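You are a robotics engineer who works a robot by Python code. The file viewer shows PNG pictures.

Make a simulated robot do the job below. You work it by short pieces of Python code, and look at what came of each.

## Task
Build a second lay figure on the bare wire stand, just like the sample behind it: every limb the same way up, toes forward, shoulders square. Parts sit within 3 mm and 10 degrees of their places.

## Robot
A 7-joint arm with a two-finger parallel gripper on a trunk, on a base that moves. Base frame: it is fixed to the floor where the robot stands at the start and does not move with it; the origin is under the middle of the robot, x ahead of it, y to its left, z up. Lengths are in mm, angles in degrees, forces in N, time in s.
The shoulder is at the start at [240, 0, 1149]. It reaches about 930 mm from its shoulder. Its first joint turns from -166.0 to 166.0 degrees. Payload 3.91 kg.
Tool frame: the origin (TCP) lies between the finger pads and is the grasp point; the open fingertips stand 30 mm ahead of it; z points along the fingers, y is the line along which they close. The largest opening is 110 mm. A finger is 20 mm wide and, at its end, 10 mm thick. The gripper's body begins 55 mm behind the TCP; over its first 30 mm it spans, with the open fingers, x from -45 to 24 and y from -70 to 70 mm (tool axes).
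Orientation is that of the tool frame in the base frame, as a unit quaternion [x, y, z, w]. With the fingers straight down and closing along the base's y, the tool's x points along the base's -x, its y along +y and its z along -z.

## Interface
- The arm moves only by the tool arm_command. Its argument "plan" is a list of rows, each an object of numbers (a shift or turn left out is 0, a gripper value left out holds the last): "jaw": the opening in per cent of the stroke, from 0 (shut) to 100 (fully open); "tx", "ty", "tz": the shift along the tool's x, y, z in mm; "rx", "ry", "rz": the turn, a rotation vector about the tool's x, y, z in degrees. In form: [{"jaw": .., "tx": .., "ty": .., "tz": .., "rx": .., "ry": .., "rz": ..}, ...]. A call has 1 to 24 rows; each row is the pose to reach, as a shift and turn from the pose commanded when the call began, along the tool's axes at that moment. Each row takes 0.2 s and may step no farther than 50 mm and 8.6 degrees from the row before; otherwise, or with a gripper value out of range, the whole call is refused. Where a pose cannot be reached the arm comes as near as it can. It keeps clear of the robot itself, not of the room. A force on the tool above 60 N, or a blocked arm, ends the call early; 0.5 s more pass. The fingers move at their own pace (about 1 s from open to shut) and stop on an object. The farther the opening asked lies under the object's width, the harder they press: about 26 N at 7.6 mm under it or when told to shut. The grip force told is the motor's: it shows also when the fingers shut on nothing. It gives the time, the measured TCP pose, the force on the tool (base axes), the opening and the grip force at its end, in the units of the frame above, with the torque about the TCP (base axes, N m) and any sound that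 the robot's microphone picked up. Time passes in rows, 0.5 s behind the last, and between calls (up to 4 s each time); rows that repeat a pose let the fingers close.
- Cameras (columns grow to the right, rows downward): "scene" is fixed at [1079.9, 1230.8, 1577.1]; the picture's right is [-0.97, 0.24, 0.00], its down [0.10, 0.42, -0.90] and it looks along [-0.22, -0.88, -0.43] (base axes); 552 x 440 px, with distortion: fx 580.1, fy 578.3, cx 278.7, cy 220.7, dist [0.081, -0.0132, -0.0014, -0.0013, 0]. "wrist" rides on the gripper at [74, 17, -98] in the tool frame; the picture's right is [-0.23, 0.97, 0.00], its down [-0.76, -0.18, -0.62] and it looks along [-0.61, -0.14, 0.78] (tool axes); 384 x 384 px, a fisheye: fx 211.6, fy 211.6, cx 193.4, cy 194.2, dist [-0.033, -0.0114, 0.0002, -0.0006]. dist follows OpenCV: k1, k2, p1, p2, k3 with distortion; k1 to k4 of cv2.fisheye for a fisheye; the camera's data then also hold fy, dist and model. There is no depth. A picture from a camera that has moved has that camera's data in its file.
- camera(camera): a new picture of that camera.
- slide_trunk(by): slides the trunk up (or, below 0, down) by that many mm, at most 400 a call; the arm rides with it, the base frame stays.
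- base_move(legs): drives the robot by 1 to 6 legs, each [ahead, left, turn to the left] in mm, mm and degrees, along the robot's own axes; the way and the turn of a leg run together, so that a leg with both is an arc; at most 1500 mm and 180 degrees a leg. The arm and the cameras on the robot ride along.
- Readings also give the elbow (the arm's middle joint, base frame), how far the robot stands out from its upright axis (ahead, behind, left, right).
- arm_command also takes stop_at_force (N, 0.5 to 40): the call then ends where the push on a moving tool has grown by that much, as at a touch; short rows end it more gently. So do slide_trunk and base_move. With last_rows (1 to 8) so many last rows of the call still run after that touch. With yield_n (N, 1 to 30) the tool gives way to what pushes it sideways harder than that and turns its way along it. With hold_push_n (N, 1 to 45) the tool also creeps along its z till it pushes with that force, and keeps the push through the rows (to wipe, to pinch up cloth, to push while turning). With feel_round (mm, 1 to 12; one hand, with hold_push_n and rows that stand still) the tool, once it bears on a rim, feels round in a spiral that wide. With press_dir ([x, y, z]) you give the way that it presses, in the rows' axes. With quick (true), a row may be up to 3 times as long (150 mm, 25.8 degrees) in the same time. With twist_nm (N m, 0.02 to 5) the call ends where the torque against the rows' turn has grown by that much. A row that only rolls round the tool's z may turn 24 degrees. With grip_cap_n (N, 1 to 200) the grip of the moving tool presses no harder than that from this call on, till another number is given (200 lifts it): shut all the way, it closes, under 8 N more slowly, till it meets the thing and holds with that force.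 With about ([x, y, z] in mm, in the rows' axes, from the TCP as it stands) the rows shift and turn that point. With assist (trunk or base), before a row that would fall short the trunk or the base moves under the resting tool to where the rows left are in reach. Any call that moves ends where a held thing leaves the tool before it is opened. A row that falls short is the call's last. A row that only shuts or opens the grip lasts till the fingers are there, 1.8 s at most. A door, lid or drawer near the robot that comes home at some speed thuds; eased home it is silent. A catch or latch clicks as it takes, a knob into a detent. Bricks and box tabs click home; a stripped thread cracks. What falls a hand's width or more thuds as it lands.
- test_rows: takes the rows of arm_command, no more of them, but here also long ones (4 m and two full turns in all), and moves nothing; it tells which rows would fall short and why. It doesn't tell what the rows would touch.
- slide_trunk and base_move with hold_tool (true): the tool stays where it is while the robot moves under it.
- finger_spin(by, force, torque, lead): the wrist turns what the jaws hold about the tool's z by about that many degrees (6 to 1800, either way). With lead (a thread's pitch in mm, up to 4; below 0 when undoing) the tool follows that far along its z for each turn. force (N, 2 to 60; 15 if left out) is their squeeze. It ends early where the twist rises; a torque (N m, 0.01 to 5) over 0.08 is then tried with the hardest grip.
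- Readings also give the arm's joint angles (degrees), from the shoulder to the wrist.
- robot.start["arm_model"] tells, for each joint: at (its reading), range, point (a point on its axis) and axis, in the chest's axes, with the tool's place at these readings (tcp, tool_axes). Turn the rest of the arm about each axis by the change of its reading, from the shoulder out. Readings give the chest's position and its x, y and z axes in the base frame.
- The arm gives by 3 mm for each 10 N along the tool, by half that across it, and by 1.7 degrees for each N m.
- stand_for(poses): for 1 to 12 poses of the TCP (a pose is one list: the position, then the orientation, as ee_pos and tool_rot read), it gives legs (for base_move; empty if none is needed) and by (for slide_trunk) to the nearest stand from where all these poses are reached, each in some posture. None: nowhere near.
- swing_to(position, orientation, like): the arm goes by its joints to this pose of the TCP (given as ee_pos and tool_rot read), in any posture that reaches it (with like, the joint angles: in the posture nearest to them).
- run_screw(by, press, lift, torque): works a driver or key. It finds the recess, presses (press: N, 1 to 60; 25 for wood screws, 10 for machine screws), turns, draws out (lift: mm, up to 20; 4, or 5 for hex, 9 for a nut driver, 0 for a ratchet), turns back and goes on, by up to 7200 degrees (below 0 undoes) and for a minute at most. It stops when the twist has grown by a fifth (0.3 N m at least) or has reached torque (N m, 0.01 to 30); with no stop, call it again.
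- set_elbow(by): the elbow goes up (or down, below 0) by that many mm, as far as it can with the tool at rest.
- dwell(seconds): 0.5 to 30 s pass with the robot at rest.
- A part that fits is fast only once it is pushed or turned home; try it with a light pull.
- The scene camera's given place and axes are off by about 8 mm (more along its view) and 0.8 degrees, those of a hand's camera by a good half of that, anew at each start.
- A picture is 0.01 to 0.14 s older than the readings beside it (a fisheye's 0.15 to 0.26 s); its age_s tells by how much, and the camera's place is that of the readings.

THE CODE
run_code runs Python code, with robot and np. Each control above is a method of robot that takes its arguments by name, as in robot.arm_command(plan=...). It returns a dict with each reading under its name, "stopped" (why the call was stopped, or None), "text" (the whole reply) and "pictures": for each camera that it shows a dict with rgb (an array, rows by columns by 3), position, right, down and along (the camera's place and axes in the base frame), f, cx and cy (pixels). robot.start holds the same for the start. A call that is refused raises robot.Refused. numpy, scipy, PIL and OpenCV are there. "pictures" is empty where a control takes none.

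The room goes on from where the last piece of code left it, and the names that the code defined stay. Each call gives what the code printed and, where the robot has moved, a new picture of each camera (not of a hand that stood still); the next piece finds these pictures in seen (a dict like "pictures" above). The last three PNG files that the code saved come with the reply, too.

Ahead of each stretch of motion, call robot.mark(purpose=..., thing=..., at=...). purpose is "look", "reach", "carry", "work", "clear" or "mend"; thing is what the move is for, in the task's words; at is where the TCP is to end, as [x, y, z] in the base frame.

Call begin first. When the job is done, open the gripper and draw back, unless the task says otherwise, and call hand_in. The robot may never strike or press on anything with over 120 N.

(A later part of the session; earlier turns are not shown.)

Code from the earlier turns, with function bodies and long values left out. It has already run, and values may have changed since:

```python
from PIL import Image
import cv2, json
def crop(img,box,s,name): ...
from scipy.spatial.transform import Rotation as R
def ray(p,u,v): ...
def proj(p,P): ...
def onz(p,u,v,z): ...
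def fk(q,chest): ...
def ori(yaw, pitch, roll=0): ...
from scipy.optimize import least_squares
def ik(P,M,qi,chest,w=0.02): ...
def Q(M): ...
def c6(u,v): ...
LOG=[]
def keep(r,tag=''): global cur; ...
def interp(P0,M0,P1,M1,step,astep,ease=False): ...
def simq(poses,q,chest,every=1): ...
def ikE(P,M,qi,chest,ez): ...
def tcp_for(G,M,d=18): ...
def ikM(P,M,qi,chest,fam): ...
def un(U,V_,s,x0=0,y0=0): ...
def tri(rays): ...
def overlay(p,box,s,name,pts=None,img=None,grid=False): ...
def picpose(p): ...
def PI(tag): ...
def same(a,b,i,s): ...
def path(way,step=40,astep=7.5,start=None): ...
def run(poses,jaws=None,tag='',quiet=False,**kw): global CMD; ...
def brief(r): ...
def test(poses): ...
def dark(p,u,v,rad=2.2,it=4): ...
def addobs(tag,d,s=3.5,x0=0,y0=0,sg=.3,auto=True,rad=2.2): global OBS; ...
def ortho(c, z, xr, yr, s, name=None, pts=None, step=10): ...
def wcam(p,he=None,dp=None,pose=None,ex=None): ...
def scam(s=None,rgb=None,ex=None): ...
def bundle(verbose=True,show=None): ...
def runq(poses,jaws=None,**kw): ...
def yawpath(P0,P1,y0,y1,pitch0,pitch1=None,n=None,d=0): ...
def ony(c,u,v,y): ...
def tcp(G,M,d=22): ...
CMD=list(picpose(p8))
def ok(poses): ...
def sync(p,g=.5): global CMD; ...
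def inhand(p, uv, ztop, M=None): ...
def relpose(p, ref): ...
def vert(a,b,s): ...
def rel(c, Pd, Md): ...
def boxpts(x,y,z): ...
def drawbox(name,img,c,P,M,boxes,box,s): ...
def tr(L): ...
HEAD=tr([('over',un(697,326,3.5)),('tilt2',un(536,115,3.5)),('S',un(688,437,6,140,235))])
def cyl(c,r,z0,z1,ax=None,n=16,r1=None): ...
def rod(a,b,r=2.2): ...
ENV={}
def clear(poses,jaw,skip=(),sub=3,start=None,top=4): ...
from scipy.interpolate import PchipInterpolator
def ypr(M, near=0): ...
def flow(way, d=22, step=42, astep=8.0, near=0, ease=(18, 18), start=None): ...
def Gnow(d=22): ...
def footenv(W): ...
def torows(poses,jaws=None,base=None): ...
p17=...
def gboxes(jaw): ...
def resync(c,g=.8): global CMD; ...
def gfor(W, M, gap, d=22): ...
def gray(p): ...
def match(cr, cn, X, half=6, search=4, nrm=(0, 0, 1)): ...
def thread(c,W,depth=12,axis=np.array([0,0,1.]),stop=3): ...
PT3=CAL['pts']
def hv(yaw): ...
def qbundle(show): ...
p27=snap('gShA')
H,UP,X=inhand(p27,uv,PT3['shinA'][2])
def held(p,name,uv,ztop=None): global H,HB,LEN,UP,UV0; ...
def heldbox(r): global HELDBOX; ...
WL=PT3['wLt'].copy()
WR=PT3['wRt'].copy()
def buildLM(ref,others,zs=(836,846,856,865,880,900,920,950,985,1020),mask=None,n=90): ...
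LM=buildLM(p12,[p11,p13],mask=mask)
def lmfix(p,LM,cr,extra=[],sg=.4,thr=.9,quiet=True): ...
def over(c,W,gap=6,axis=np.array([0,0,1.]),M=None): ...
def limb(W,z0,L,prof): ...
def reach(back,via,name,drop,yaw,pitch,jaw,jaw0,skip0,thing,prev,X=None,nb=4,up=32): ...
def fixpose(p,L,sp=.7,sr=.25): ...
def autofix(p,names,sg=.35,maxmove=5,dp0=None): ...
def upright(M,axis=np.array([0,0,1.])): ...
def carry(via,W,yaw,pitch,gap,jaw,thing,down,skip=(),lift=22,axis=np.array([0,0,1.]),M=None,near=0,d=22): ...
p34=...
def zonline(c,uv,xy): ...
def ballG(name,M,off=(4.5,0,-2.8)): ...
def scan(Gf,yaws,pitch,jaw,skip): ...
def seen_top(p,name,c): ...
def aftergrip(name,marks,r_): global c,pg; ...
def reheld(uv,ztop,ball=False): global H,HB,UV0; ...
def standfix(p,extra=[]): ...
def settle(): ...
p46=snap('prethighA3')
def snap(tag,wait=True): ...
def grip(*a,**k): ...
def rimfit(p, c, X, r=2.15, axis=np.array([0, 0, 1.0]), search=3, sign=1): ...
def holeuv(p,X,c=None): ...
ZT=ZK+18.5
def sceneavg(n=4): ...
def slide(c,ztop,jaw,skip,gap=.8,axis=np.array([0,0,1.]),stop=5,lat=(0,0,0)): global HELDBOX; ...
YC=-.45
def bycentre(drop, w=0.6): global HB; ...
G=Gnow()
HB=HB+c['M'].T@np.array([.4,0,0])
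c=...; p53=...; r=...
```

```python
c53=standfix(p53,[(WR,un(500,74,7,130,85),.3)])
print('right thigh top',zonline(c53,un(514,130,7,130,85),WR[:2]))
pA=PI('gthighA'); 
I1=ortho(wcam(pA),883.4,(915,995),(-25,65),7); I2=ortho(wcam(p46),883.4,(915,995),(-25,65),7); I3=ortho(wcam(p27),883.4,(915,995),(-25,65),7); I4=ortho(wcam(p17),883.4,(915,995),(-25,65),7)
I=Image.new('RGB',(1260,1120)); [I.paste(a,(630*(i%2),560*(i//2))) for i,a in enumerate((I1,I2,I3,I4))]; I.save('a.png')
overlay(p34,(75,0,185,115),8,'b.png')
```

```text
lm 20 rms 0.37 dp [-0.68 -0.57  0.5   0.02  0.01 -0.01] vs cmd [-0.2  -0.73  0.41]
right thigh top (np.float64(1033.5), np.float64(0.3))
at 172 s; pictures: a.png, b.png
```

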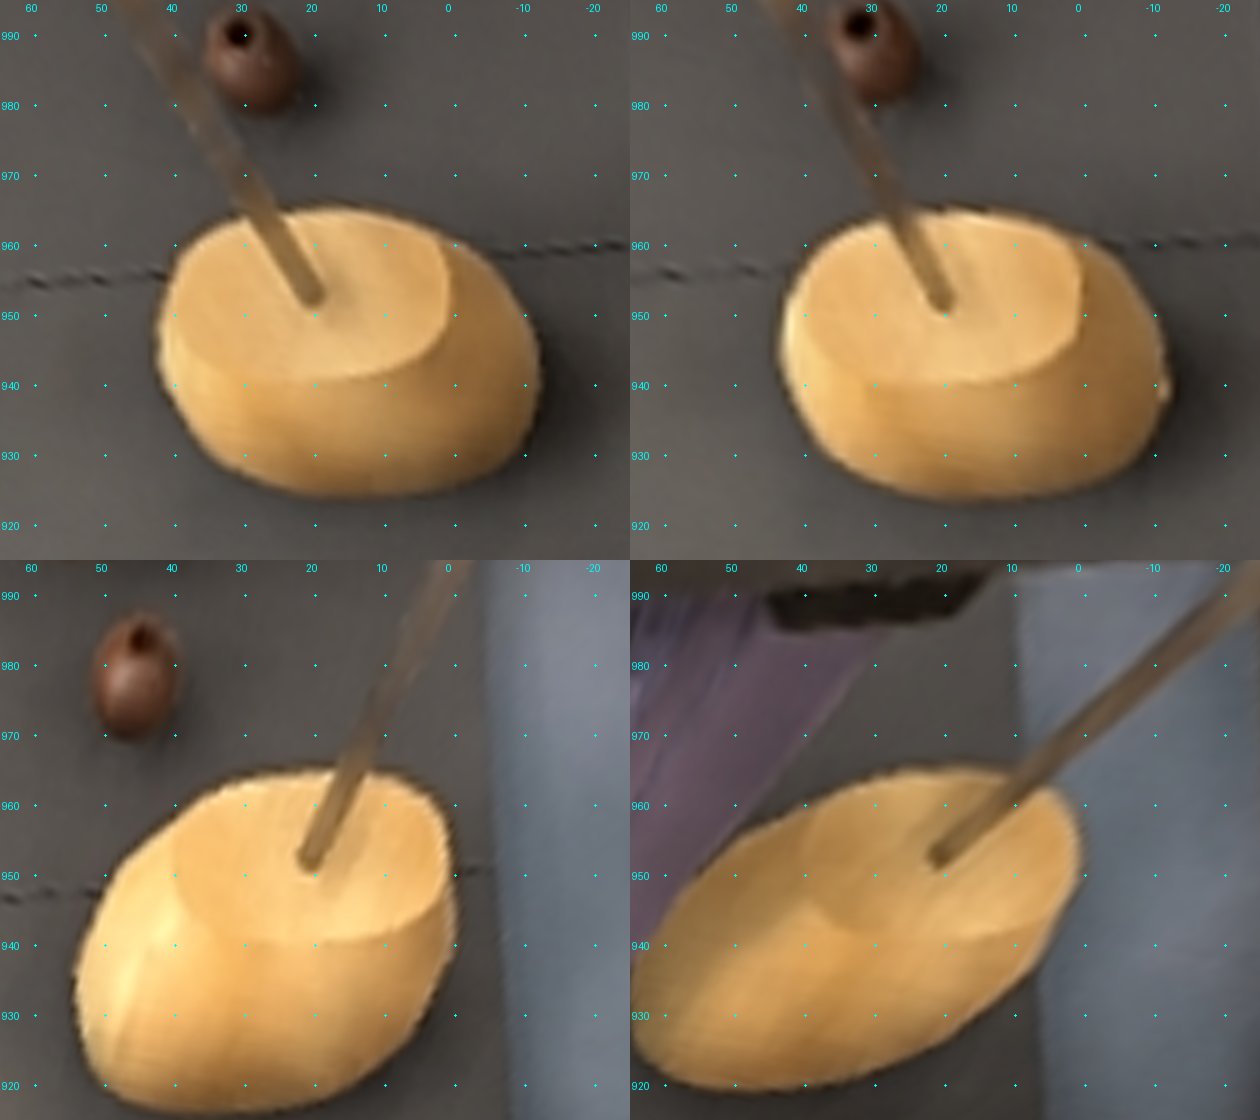

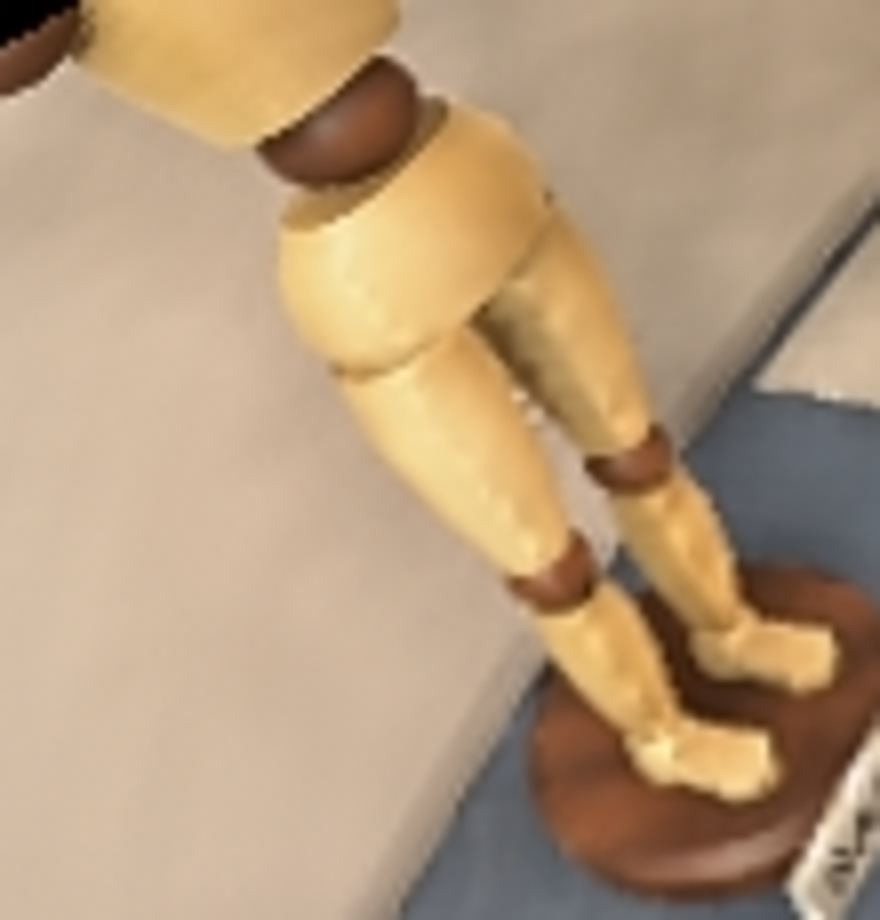

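```python
MAT=847.6; ZP=1033.5
ENV['thighR']=limb(WR,ZP-75.3,75.3,[8,11.5,13.5,14.6,13]); ENV['thighL']=limb(WL,ZP-75.3,75.3,[8,11.5,13.5,14.6,13])
SB=PT3['spine_b'].copy()
def ell(c0,yaw,zs,As,k,n=32):
    a=np.linspace(0,2*np.pi,n,endpoint=False); f=hv(yaw); l=hv(yaw+90)
    return np.vstack([np.r_[c0[:2],0]+np.outer(np.cos(a),f)*A*k+np.outer(np.sin(a),l)*A+[0,0,z] for z,A in zip(zs,As)])
ENV['pelvis']=np.vstack([ell(SB,3.5,np.linspace(MAT,883.4,8),[26,28.5,30,30,29,27,24,20],.62),rod(SB,PT3['spine_t'])])
ENV['uarmA']=limb(PT3['uarmA'],MAT,53.5,[9,11,10.5,9,7])
G=Gnow(); y0=ypr(CMD[1]); Gp=np.r_[SB[:2],MAT+19]+hv(3.5)*2+[0,0,-2]; M=ori(3.5,48)
ps=flow([(G-hv(y0[0])*8+[0,0,8],*y0),(G-hv(y0[0])*40+[0,0,14],*y0),((940,215,1020),-25,52),((915,65,965),0,48),(Gp-hv(3.5)*18+[0,0,42],3.5,48)],ease=(12,14)); fin=[(tcp(Gp,M),M)]
if min(clear(ps[:4],34,skip=('thighL',)),clear(ps[4:]+fin,72,start=ps[3]))>0 and ok(ps+fin):
    robot.mark(purpose='clear',thing='thigh',at=ps[3][0].tolist()); run([tuple(CMD)],jaws=34,quiet=True)
    robot.mark(purpose='reach',thing='pelvis',at=fin[0][0].tolist()); run(ps,jaws=[34]*4+[72]*(len(ps)-4))
    p54=snap('prePel'); c=autofix(p54,['waist','elbB','chest_h']); overlay(p54,(0,0,384,260),3.5,'a.png',proj(c,list(PT3.values())))
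```

```text
clear [('thighR', (9.9, 'fL', 0.0)), ('wL', (14.2, 'fL', 0.0)), ('wR', (20.7, 'fL', 0.0)), ('kneeL', (54.7, 'fL', 0.0))]
clear [('uarmA', (4.5, 'motor', 0.97)), ('pelvis', (6.0, 'fL', 0.97)), ('thighL', (21.4, 'fR', 0.0)), ('wL', (31.8, 'fR', 0.0))]
t 176.3 ee [922.6, 18.6, 922.2] err [ 0.1  0.1 -0.7] [ 0.2 -0.1 -0.1] F [-0.3, 0.8, 0.5] [-0.02, -0.02, -0.01] jaw 72.0 0.0 q [-66, 85, 100, 127, 141, 70, -75] elb [591.0, 313.0, 1111.0] chest [309.9, -0.6, 1147.2] ["joints allow a turn about the tool's z of: [280.0, -140.0]"]
dp [ 0.29  0.28 -1.34 -0.13  0.01  0.04] res [[0.17, -0.02], [-0.16, -0.08], [0.08, 0.1]]
at 177 s; pictures: scene, wrist, a.png
```

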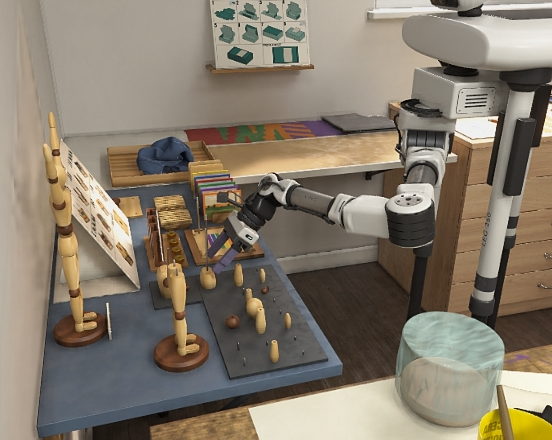

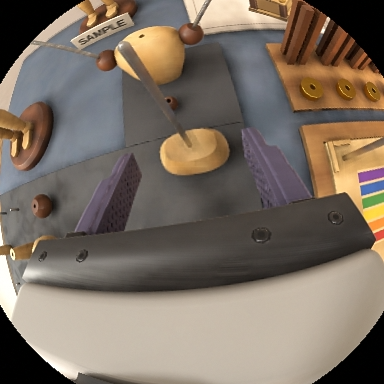

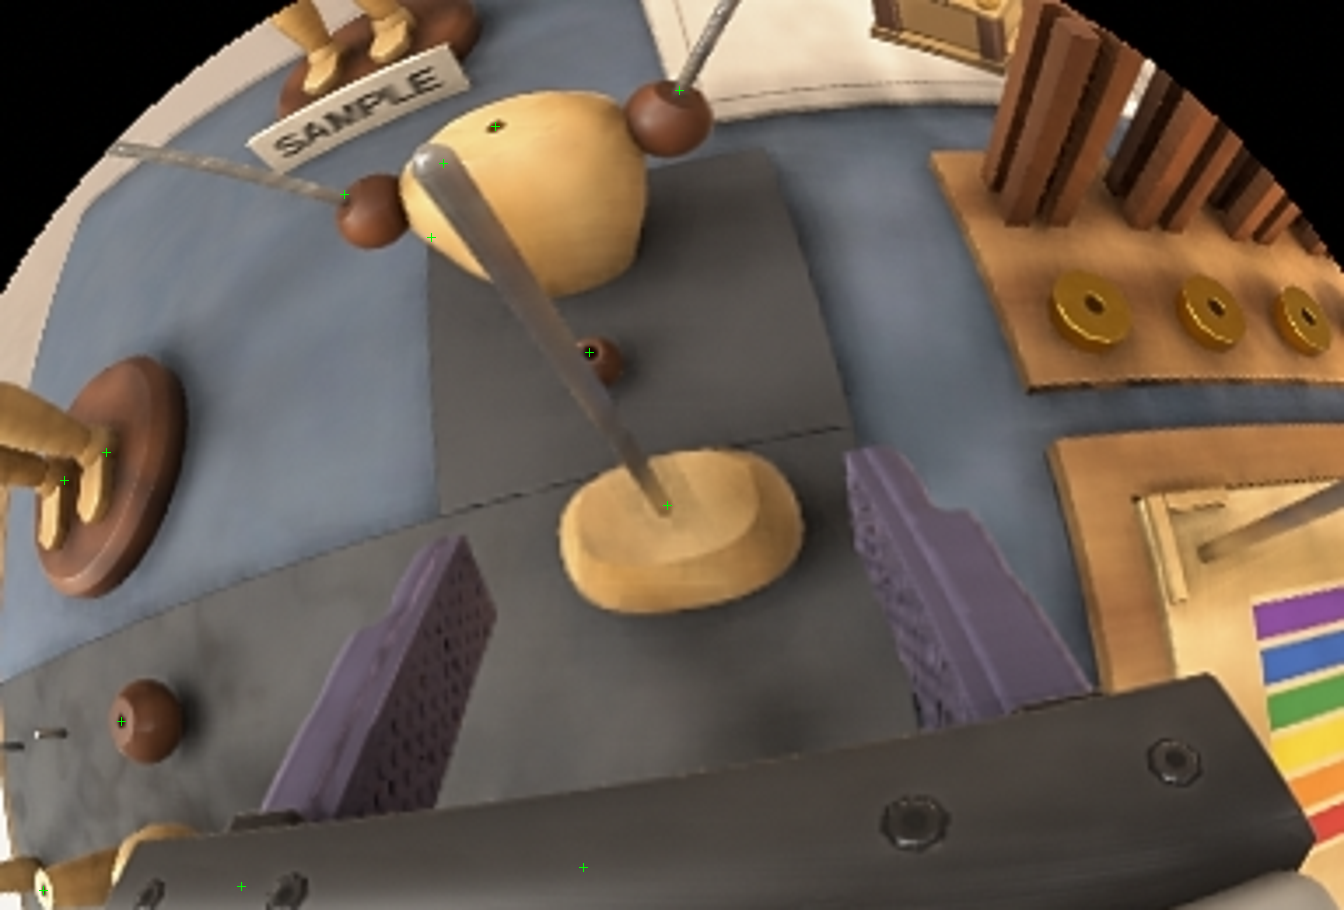

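```python
from scipy.spatial import ConvexHull
def woodness(p):
    I=p['rgb'].astype(np.float32); return (I[...,0]-I[...,2])
def edgepts(p,poly,n=70,srch=3.5,img=None,minstep=35):
    # sub-pixel outline points along the normals of a predicted outline
    Wd=woodness(p) if img is None else img; Lm=p['rgb'].astype(np.float32).sum(2)/3; seg=np.roll(poly,-1,0)-poly; ln=np.linalg.norm(seg,axis=1); cum=np.r_[0,np.cumsum(ln)]; ctr=poly.mean(0); out=[]
    ts=np.arange(-srch,srch+.01,.25)
    for s in np.linspace(0,cum[-1],n,endpoint=False):
        i=min(np.searchsorted(cum,s,'right')-1,len(poly)-1); q=poly[i]+seg[i]*(s-cum[i])/ln[i]; nn=np.array([seg[i][1],-seg[i][0]])/ln[i]; nn*=np.sign(nn@(q-ctr))
        Pq=(q+ts[:,None]*nn).astype(np.float32); w=cv2.remap(Wd,Pq[:,:1],Pq[:,1:],cv2.INTER_LINEAR).ravel()
        if w[:3].mean()-w[-3:].mean()<minstep or w[-3:].mean()>22 or w[:3].mean()<45: continue
        l=cv2.remap(p['rgb'][...,0].astype(np.float32),Pq[:,:1],Pq[:,1:],cv2.INTER_CUBIC).ravel(); g=-np.gradient(l); k=int(np.argmax(g))
        if k<3 or k>len(g)-4 or g[k]<4: continue
        ww=np.clip(g[k-3:k+4]-g[k]*.3,0,None); out.append(q+nn*(ww*ts[k-3:k+4]).sum()/ww.sum())
    return np.array(out)
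def hull2(uv): return uv[ConvexHull(uv).vertices]
def sdist(E,poly):
    seg=np.roll(poly,-1,0)-poly; nn=np.stack([seg[:,1],-seg[:,0]],1); nn/=np.linalg.norm(nn,axis=1)[:,None]; return ((E[:,None,:]-poly[None])*nn[None]).sum(2).max(1)
def pelmodel(x):
    zs=np.linspace(MAT,x[3],9); As=PchipInterpolator([0,.25,.5,.75,1],x[5:10])(np.linspace(0,1,9)); return ell(x[:2],x[2],zs,As,x[4],n=48)
views=['prePel','gthighA','prethighA3','gShA','gripA','preA','st1']
xp=np.r_[SB[:2],3.5,883.4,.62,26,29,29,26,20]
for it in range(3):
    ED={t:edgepts(PI(t),hull2(proj(wcam(PI(t)),pelmodel(xp))),srch=4 if it==0 else 3) for t in views}; CS={t:wcam(PI(t)) for t in views}
    def f(x):
        o_=[]
        for i,t in enumerate(views):
            sh=x[10+2*i:12+2*i]; o_+=[sdist(ED[t]+sh,hull2(proj(CS[t],pelmodel(x))))/.35,sh/.4]
        return np.concatenate(o_+[[(x[3]-883.4)/1]])
    r=least_squares(f,np.r_[xp,np.zeros(2*len(views))],loss='soft_l1',diff_step=None,x_scale=np.r_[1,1,1,1,.02,np.ones(5+2*len(views))]); xp=r.x[:10]
    print(xp.round(2),r.cost,np.sqrt(np.diag(np.linalg.pinv(r.jac.T@r.jac)))[:5].round(2),r.x[10:].round(1))
overlay(p54,(150,115,240,185),11,'a.png',ED['prePel'])
```

```text
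[9.5234e+02 2.1230e+01 2.6400e+00 8.8417e+02 6.2000e-01 2.6700e+01
 3.0300e+01 2.9710e+01 2.6700e+01 2.0150e+01] 295.0919087823756 [0.27 0.24 0.23 0.42 0.  ] [-0.2  0.5 -0.9  0.3 -1.  -0.1 -0.3 -0.3 -0.7  0.3 -0.1  0.2  0.3  0. ]
[9.5228e+02 2.1370e+01 2.8200e+00 8.8409e+02 6.2000e-01 2.6740e+01
 3.0340e+01 2.9710e+01 2.6770e+01 2.0420e+01] 334.14295718911046 [0.25 0.24 0.23 0.41 0.  ] [-0.2  0.3 -1.1  0.3 -1.  -0.1 -0.3 -0.4 -0.7  0.4 -0.1  0.1  0.3  0.1]
[9.5220e+02 2.1460e+01 3.0100e+00 8.8431e+02 6.2000e-01 2.6590e+01
 3.0330e+01 2.9700e+01 2.6770e+01 2.0310e+01] 333.165457837115 [0.27 0.26 0.23 0.42 0.  ] [-0.4  0.4 -1.2  0.4 -1.2 -0.1 -0.3 -0.4 -0.7  0.4 -0.1  0.2  0.3  0.1]
at 177 s; pictures: a.png
```

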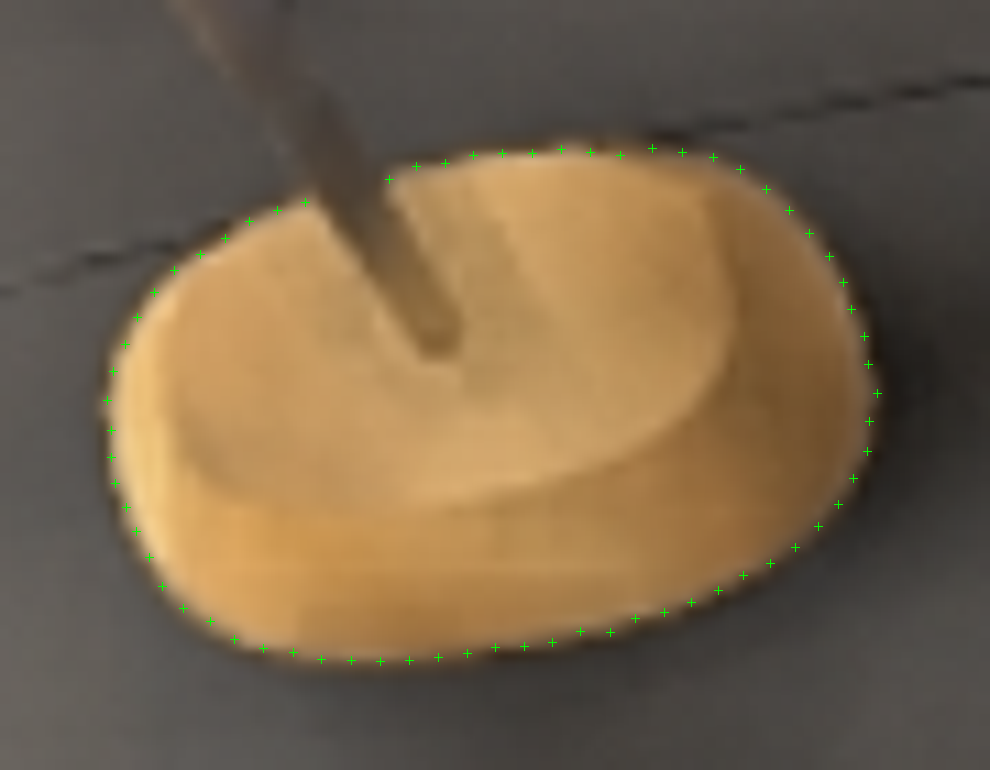

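```python
c=wcam(p54); X=onz(c,*un(438,337,11,150,115),884.0); print(X)
PC=np.array([(X[0]+952.5)/2,(X[1]+21.2)/2,MAT]); print(PC)
Gp=PC+hv(3)*2+[0,0,17.5]; M=ori(3,48); Pc,Mc=rel(c,tcp(Gp,M)-M[:,1]*YC,M)
ps=path([(Pc+[-5,0,14],Mc,16),(Pc+[0,0,4],Mc),(Pc,Mc)])
print(clear(ps,72))
run(ps,quiet=True); run([tuple(CMD)],jaws=0,grip_cap_n=24); LOG[-1]=('still',LOG[-1][1])
pg=snap('gPel'); c=autofix(pg,['waist','elbB','chest_h']); overlay(pg,(0,0,384,260),3.5,'a.png',proj(c,list(PT3.values())))
overlay(pg,(90,50,270,210),5.5,'b.png',proj(c,[PC+[0,0,36.4],PC+[0,0,146]]))
```

```text
[952.28733339  21.14305455 884.        ]
[952.39366669  21.17152728 847.6       ]
clear [('pelvis', (5.9, 'fL', 0.8)), ('uarmA', (7.0, 'motor', 0.9)), ('handA', (36.6, 'motor', 0.9)), ('pins', (38.2, 'gR', 0.9))]
5.9
t 179.2 ee [940.4, 19.9, 881.7] err [ 1.6  0.3 -1.5] [-0.1 -0.3  0.1] F [-0.1, -0.3, 0.1] [-0.01, -0.01, -0.03] jaw 58.0 25.8 q [-64, 82, 104, 123, 145, 67, -74] elb [592.0, 306.0, 1085.0] chest [310.0, -0.6, 1147.2] ['mean force: [-0.03, 0.04, 0.1]', "joints allow a turn about the tool's z of: [290.0, -140.0]"]
dp [ 0.08  0.58 -0.79 -0.09  0.03  0.11] res [[-0.04, -0.01], [0.13, -0.17], [-0.1, 0.23]]
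at 179 s; pictures: scene, wrist, a.png, b.png
```

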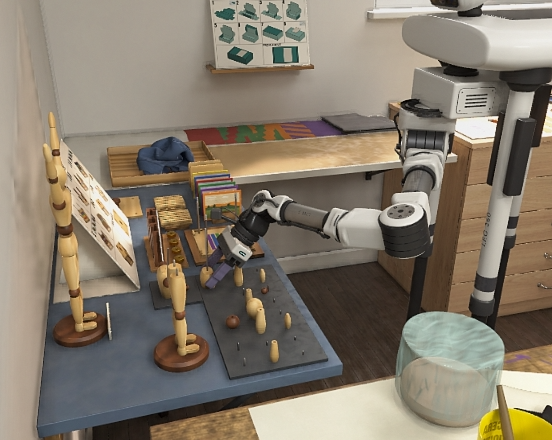

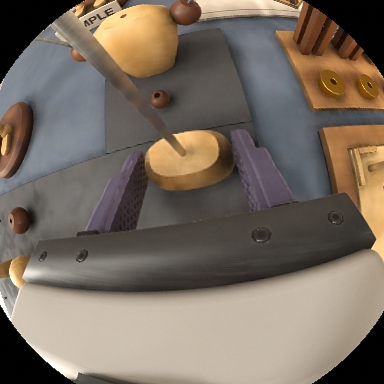

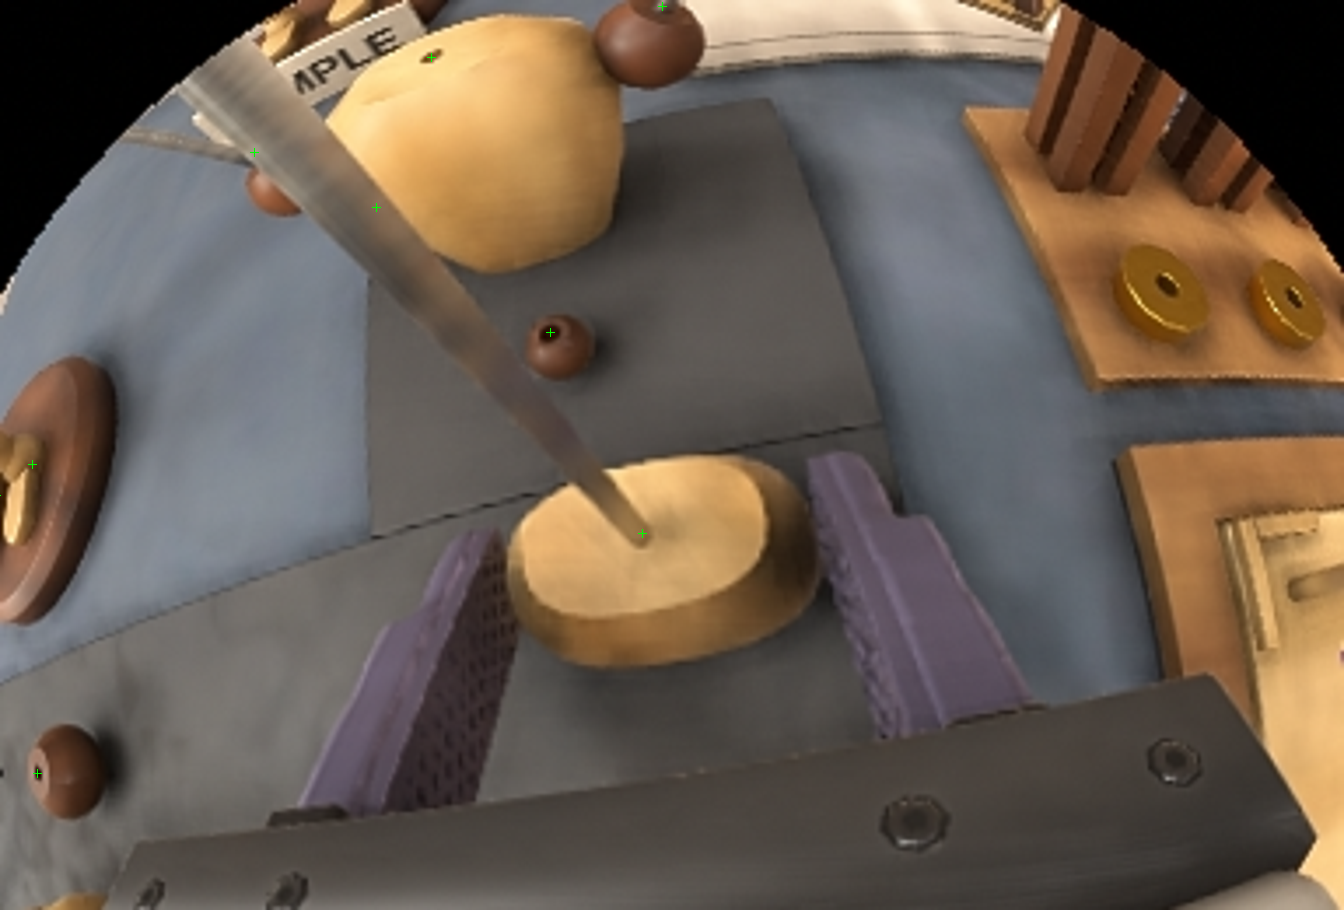

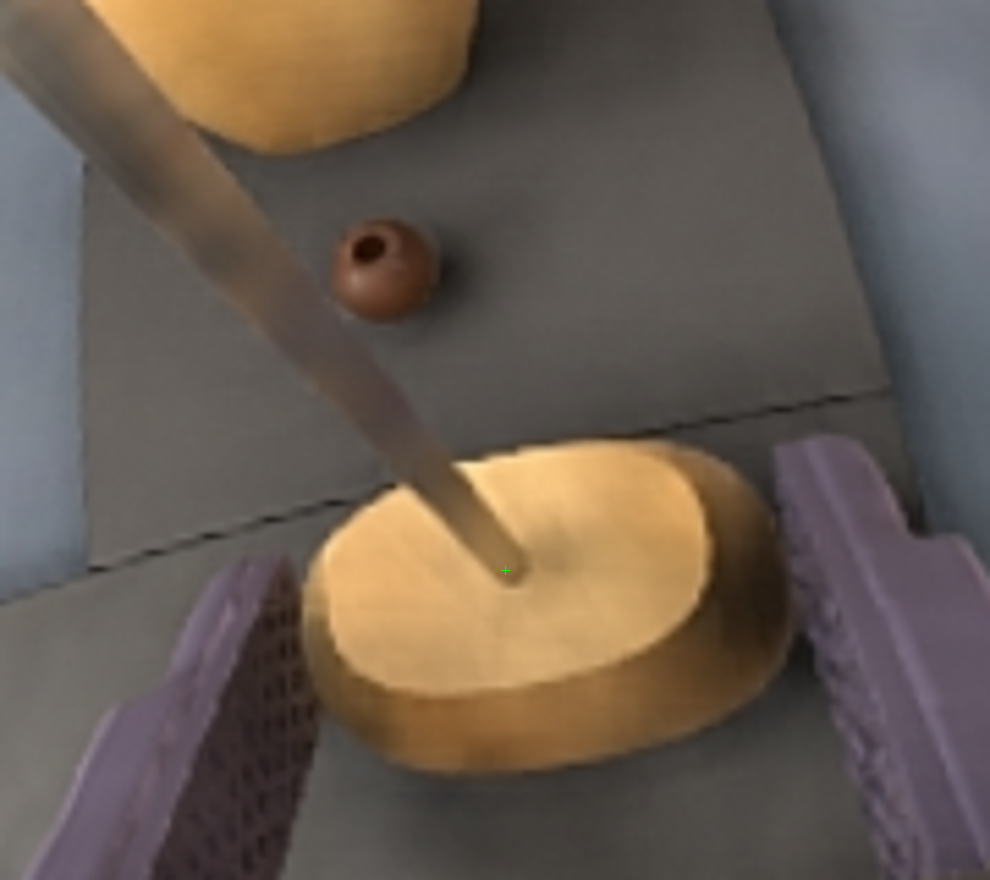

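```python
def pelfit(p,c,x0,srch=3):
    x=x0.copy()
    for it in range(2):
        E=edgepts(p,hull2(proj(c,pelmodel(x))),n=110,srch=srch)
        r=least_squares(lambda d: sdist(E,hull2(proj(c,pelmodel(np.r_[d,x0[3:]]))))/.35,x[:3],loss='soft_l1'); x[:3]=r.x
    print('pelvis',x[:3].round(2),len(E),np.sqrt(np.mean(r.fun**2)).round(2)); return x,E
x54,_=pelfit(p54,wcam(p54),xp); xg,E=pelfit(pg,c,xp)
Xs=onz(c,*un(510,569,5.5,90,50),884.0); print('spine base',Xs)
ctr=np.r_[(xg[:2]+Xs[:2])/2,MAT]; HB=c['M'].T@(ctr-c['P']); H=c['M'].T@(ctr+[0,0,36.4]-c['P']); LEN=36.4
FW=c['M'].T@hv(xg[2]-x54[2]+3.1); print(H,HB,FW); pgP=pg; cgP=c
HELDBOX={'held%d'%i:tuple((q[j]-k_,q[j]+k_) for j,k_ in enumerate((13,30,13))) for i,q in enumerate((HB+(H-HB)*.48,))}
ENV.pop('pelvis'); resync(c); SC=(WL+WR)/2; FY=np.degrees(np.arctan2(-(WL-WR)[0],(WL-WR)[1])); print('figure yaw',FY)
def square(M,yaw):
    M=upright(M); f=M@FW; return R.from_euler('z',yaw-np.degrees(np.arctan2(f[1],f[0])),degrees=True).as_matrix()@M
Mp=square(ori(3,48),FY); G=Gnow(); y0=ypr(CMD[1]); y1=ypr(Mp); Ge=gfor(SC,Mp,9)-hv(FY)*52
ps=flow([(G+[0,0,26],*y0),(G+[-2,30,110],*y0),((965,205,1062),*y1),(Ge,*y1)],ease=(9,12))
if clear(ps,58)>0 and ok(ps+[(ps[-1][0]+[52,0,-25],Mp)]):
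    robot.mark(purpose='carry',thing='pelvis',at=(SC*[1,1,0]+[0,0,ZP]-Mp@HB).tolist()); run(ps)
    p55=snap('pel1'); c=standfix(p55); overlay(p55,(120,70,270,200),7,'a.png',proj(c,[WL,WR,c['P']+c['M']@H]))
    overlay(pgP,(120,70,270,200),7,'b.png',proj(cgP,[cgP['P']+cgP['M']@H]))
```

```text
pelvis [952.58  21.08   3.15] 106 2.12
pelvis [952.66  20.49   3.87] 71 2.84
spine base [952.47384143  20.69510633 884.        ]
[11.44214123 -0.06107266  6.85595153] [-12.94461789  -0.2000002   33.87865826] [ 0.74238549 -0.00758843  0.66993   ]
resync [ 0.7   0.12 -1.79] [-0.12 -0.23  0.2 ]
figure yaw 3.2589680566621433
clear [('uarmA', (8.5, 'motor', 0.0)), ('elbB', (31.2, 'held0', 0.0)), ('handA', (38.7, 'motor', 0.0)), ('wL', (39.8, 'held0', 0.97))]
t 181.9 ee [974.1, 266.7, 1090.2] err [ 1.1 -0.8  0.6] [ 0.1 -0.  -0. ] F [0.2, -0.1, -0.5] [0.02, 0.0, -0.03] jaw 58.0 26.4 q [-82, 95, 80, 102, 100, 60, -26] elb [490.0, 350.0, 1183.0] chest [309.1, 0.2, 1145.4] ["joints allow a turn about the tool's z of: [200.0, -150.0]"]
lm 19 rms 0.33 dp [ 0.53  0.41 -1.19  0.11  0.08 -0.06] vs cmd [ 0.71 -0.05  0.85]
at 182 s; pictures: scene, wrist, a.png, b.png
```

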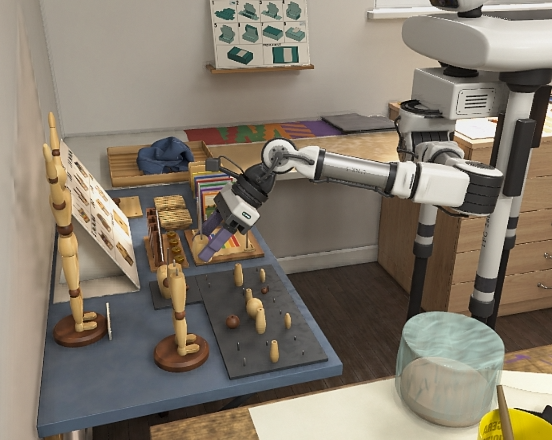

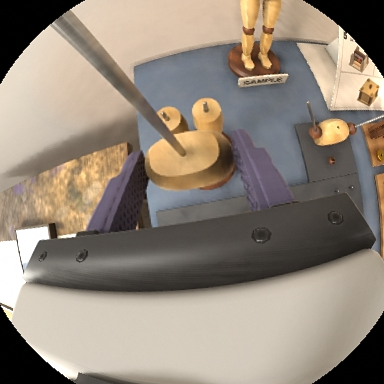

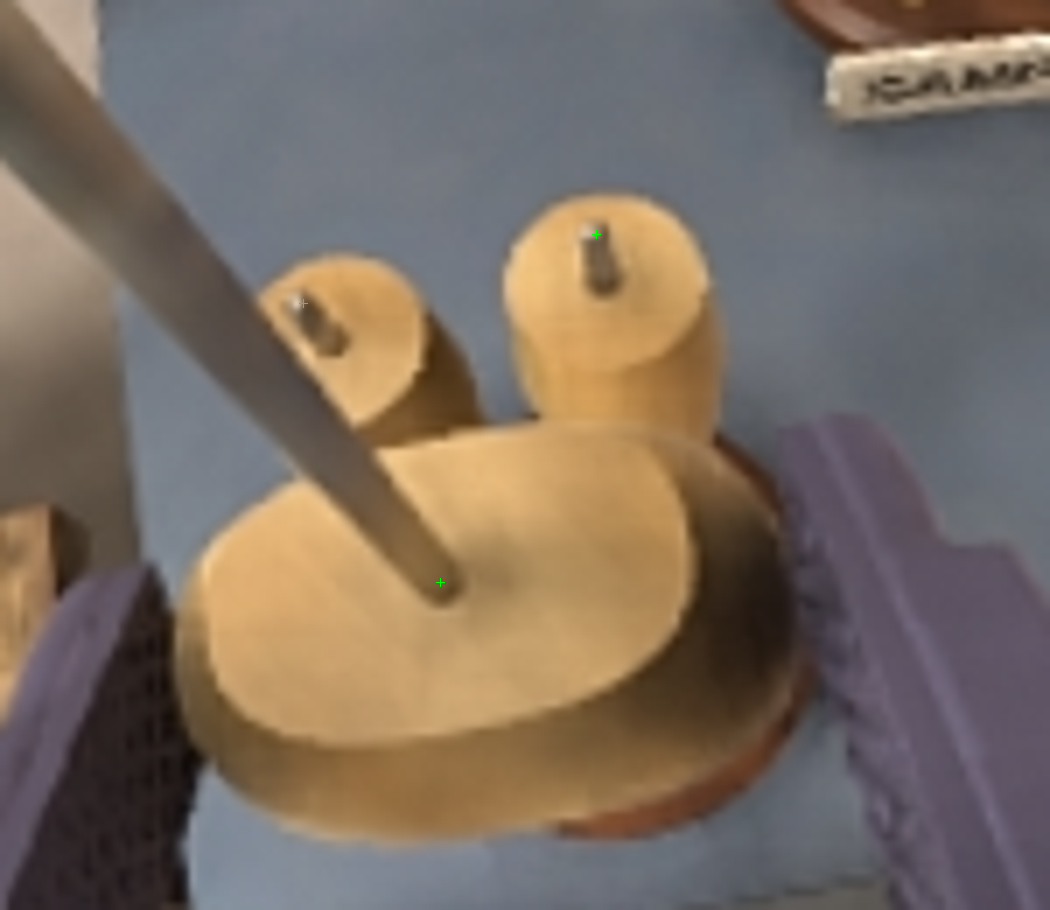

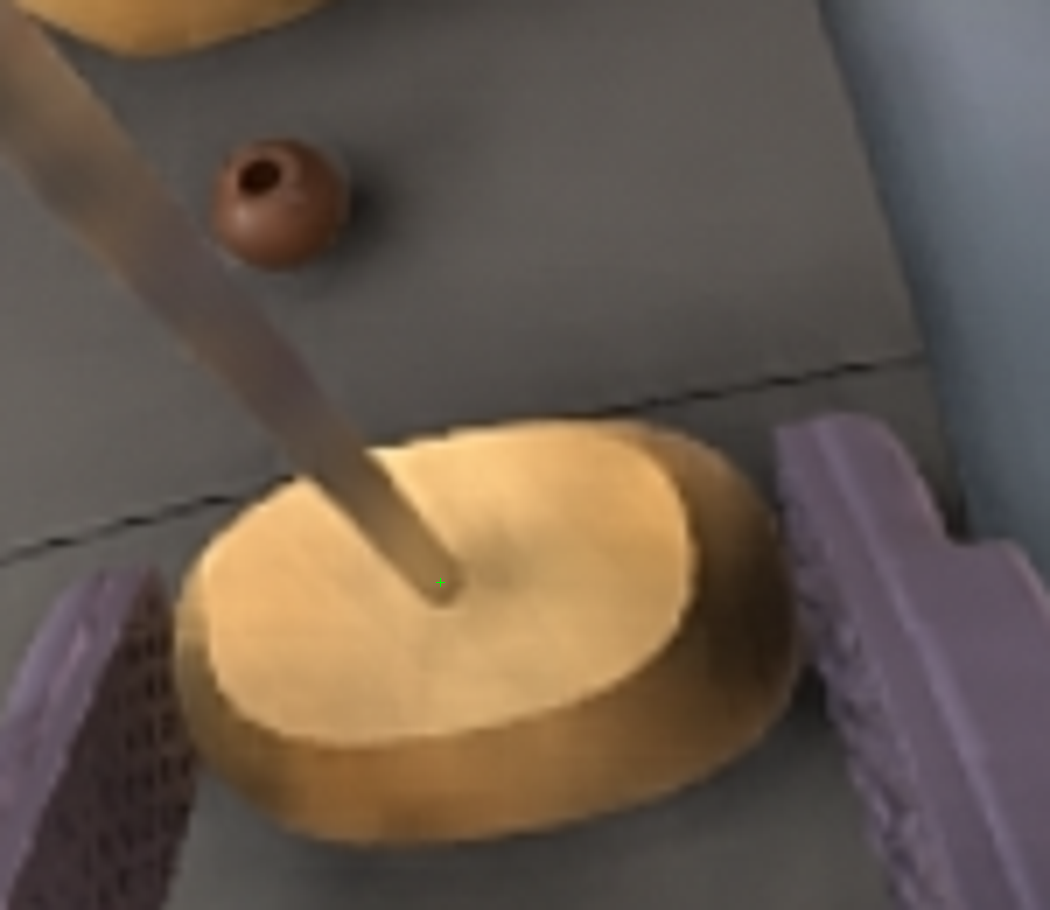

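```python
c=standfix(p55,[(WL,un(300,303,7,120,70),.25),(WR,un(594,233,7,120,70),.25)])
print('thigh tops',zonline(c,un(333,341,7,120,70),WL[:2]),zonline(c,un(603,281,7,120,70),WR[:2]))
# still features re-anchored on this picture
c55=c; LM55=[]
for X in LM+[PT3[k] for k in ('elbB','chest_h','mat2','armL_b','armR_b')]:
    u,v=proj(c55,X)[0]
    if 8<u<375 and 8<v<185 and np.hypot(u-193,v-194)<208: LM55.append(X)
over(c,SC,6,M=square(c['M'],FY))
p56=snap('pel2'); c=lmfix(p56,LM55,c55); f=c['M']@FW; print('heading',np.degrees(np.arctan2(f[1],f[0])),'axis',(c['M']@(H-HB)/LEN).round(4),'bottom-SC',c['P']+c['M']@HB-SC)
s_=sceneavg(); overlay(s_,(155,235,205,290),16,'c.png',proj(s_,[c['P']+c['M']@HB,WL,WR]))
r=thread(c,SC,12)
p57=snap('pel3',wait=False); c=lmfix(p57,LM55,c55); print('bottom-SC',c['P']+c['M']@HB-SC)
overlay(p57,(120,70,270,200),7,'a.png',proj(c,[c['P']+c['M']@H]))
s_=sceneavg(); overlay(s_,(155,235,205,290),16,'b.png',proj(s_,[c['P']+c['M']@HB,WL,WR]))
```

```text
lm 21 rms 0.31 dp [ 0.44  0.04 -1.39  0.15  0.05 -0.02] vs cmd [ 0.63 -0.43  0.65]
thigh tops (np.float64(1033.5), np.float64(0.5)) (np.float64(1033.3), np.float64(0.3))
lm 18 rms 0.38 dp [ 0.04 -0.37 -0.98  0.13  0.08 -0.01] vs cmd [ 0.34 -1.62  1.01]
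heading 3.2481130794400257 axis [ 6.0e-04 -3.8e-03  1.0e+00] bottom-SC [-0.30131136 -1.07164395  6.35282008]
lateral [0.3  1.07 0.  ] gap 6.4
t 186.1 ee [1025.4, 271.2, 1070.3] err [ 0.8 -0.8  2.7] [ 0.3  0.  -0. ] F [0.1, -0.8, -1.2] [-0.01, 0.02, 0.0] jaw 58.0 25.7 q [-75, 94, 82, 92, 102, 58, -24] elb [535.0, 338.0, 1168.0] chest [309.1, 0.2, 1145.4] ["joints allow a turn about the tool's z of: [190.0, -190.0]"]
lm 19 rms 0.39 dp [-0.88 -0.21 -0.57  0.16  0.04  0.07] vs cmd [ 0.15 -1.8   1.87]
bottom-SC [ -0.18753925  -0.15038002 -11.13412008]
at 186 s; pictures: scene, wrist, c.png, a.png, b.png
```

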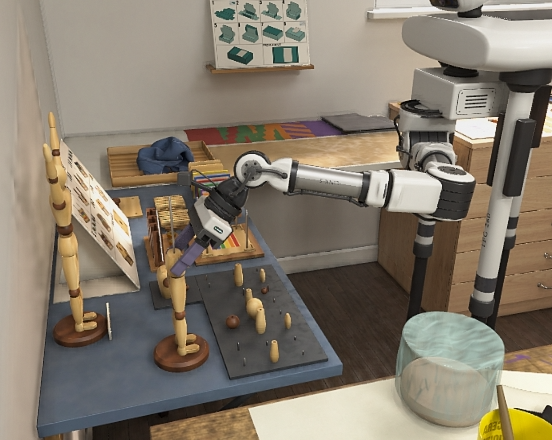

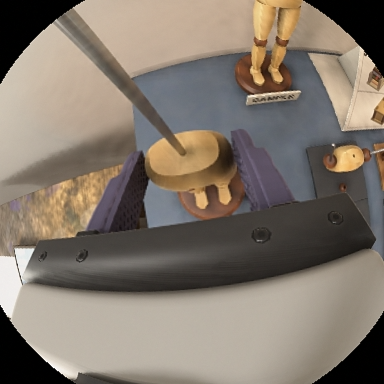

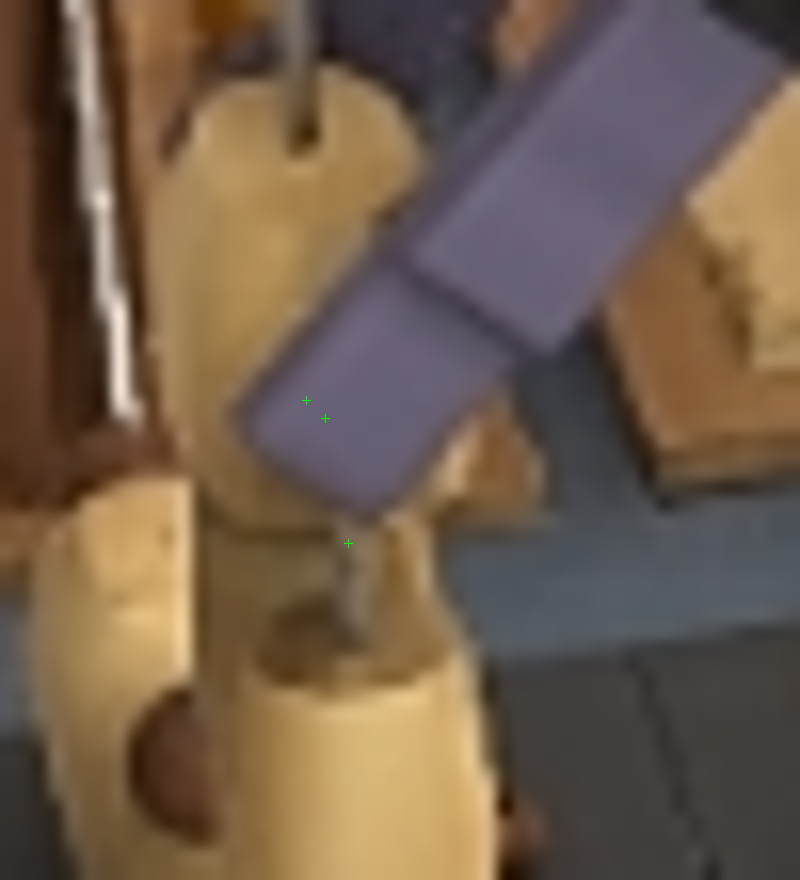

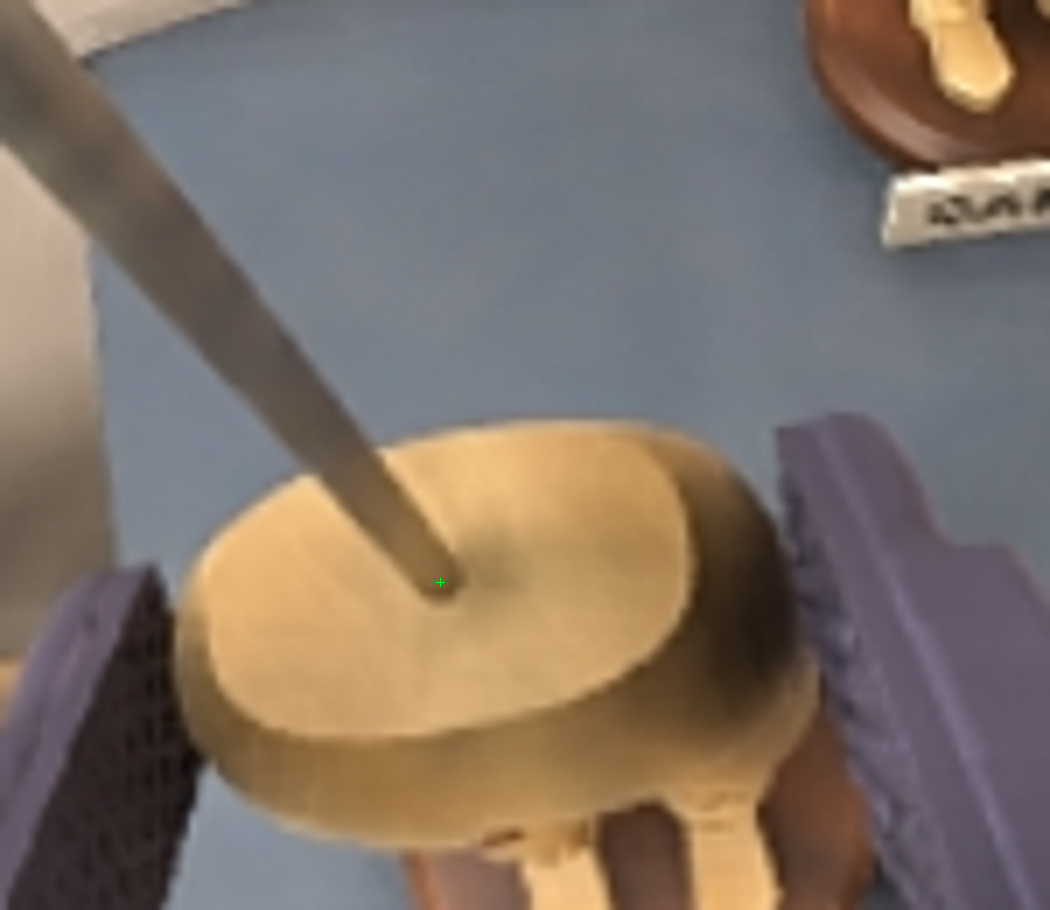

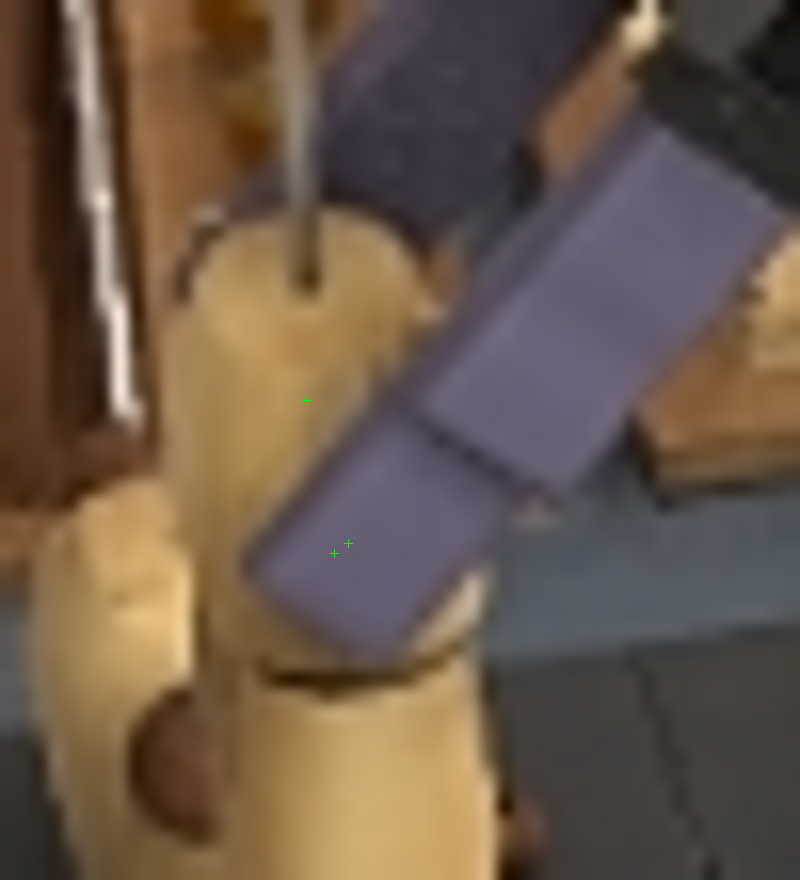

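```python
robot.mark(purpose='work',thing='pelvis',at=(CMD[0]+[0,0,-2.5]).tolist())
r=run(path([(CMD[0]+[0,0,-3.2],CMD[1],1)]),stop_at_force=3)
p58=snap('pel4'); c=lmfix(p58,LM55,c55); print('bottom-SC',c['P']+c['M']@HB-SC)
s_=sceneavg(); overlay(s_,(155,235,205,290),16,'b.png')
def ballG(name,M,off=(4.5,0,-2.8),zc=None):
    T=PT3[name]; return np.array([T[0],T[1],(T[2]+MAT)/2 if zc is None else zc])+M@np.array(off)
HELDBOX={}
ENV['head']=limb(HEAD,MAT,50,[8,15,19,20,17,6]); ENV['uarmB']=limb(PT3['uarmB'],MAT,53.5,[9,11,10.5,9,7]); ENV['farmA']=limb(PT3['farmA'],MAT,43,[7.5,9,8.5,7,5.5]); ENV['farmB']=limb(PT3['farmB'],MAT,43,[7.5,9,8.5,7,5.5])
print(PT3['waist'],HEAD)
scan(lambda M:ballG('waist',M,(3,0,-1)),(-100,-85,-70,-55,-40,0,30,60),52,38,('waist',))
```

```text
STOPPED clock: 187.8
ee_pos: [1024.9, 270.6, 1067.5]
tool_rot: [0.933, 0.024, 0.359, -0.008]
wrist_force: [-0.7, 1.0, 0.8]
moment: [-0.04, 0.0, 0.01]
grip_width: 58.0
finger_force: 25.9
joint angles: [-75.1, 93.4, 82.5, 92.1, 102.2, 58.1, -24.0]
elbow: [537.8, 337.9, 1174.3]
joints allow a turn about the tool's z of: [190.0, -190.0]
trunk travel left (down, up): [-661.0, 22.0]
robot x, y, heading: [171.4, -1.3, -0.1]
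stands out: [884.0, 340.0, 398.0, 340.0]
chest position: [309.0, 0.2, 1145.4]
chest axes: [[1.0, 0.0, 0.0001], [0.0, 1.0, 0.0], [-0.0001, 0.0, 1.0]]
stopped in row 4: the force on the tool changed by as much as was asked; the commanded pose now lies on the row's line, as far along as the tool got
lm 20 rms 0.3 dp [-0.88 -0.34 -1.09  0.16  0.07  0.05] vs cmd [-0.17 -0.35  0.33]
bottom-SC [ -0.20314406  -0.05257261 -12.74758222]
[924.95335282 213.03337038 872.01781186] [872.75322189 191.73522712 874.18148026]
-100 clear [('head', (5.8, 'fL', 0.33)), ('uarmB', (12.1, 'gL', 0.67)), ('base', (32.0, 'gR', 0.67))]
-85 clear [('head', (5.5, 'gL', 0.67)), ('uarmB', (6.7, 'gL', 0.67)), ('base', (31.3, 'gR', 0.67))]
-70 clear [('uarmB', (0.0, 'gL', 0.67)), ('head', (1.2, 'gL', 0.67)), ('base', (33.9, 'gR', 0.67))]
-55 clear [('head', (-1.7, 'gL', 0.67)), ('uarmB', (4.7, 'gL', 0.67)), ('base', (39.4, 'gR', 0.67))]
-40 clear [('head', (-4.9, 'gL', 0.67)), ('uarmB', (7.3, 'rail', 0.67)), ('base', (37.8, 'fR', 0.67))]
0 clear [('head', (2.6, 'gL', 0.67)), ('uarmB', (4.7, 'gR', 0.67)), ('farmA', (26.2, 'rail', 0.67))]
30 clear [('uarmB', (6.7, 'gR', 0.67)), ('head', (8.3, 'gR', 0.67)), ('farmA', (16.6, 'motor', 0.67))]
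60 clear [('head', (-2.9, 'gR', 0.67)), ('farmA', (8.9, 'motor', 0.67)), ('uarmB', (15.5, 'gR', 0.67))]
at 188 s; pictures: scene, wrist, b.png
```

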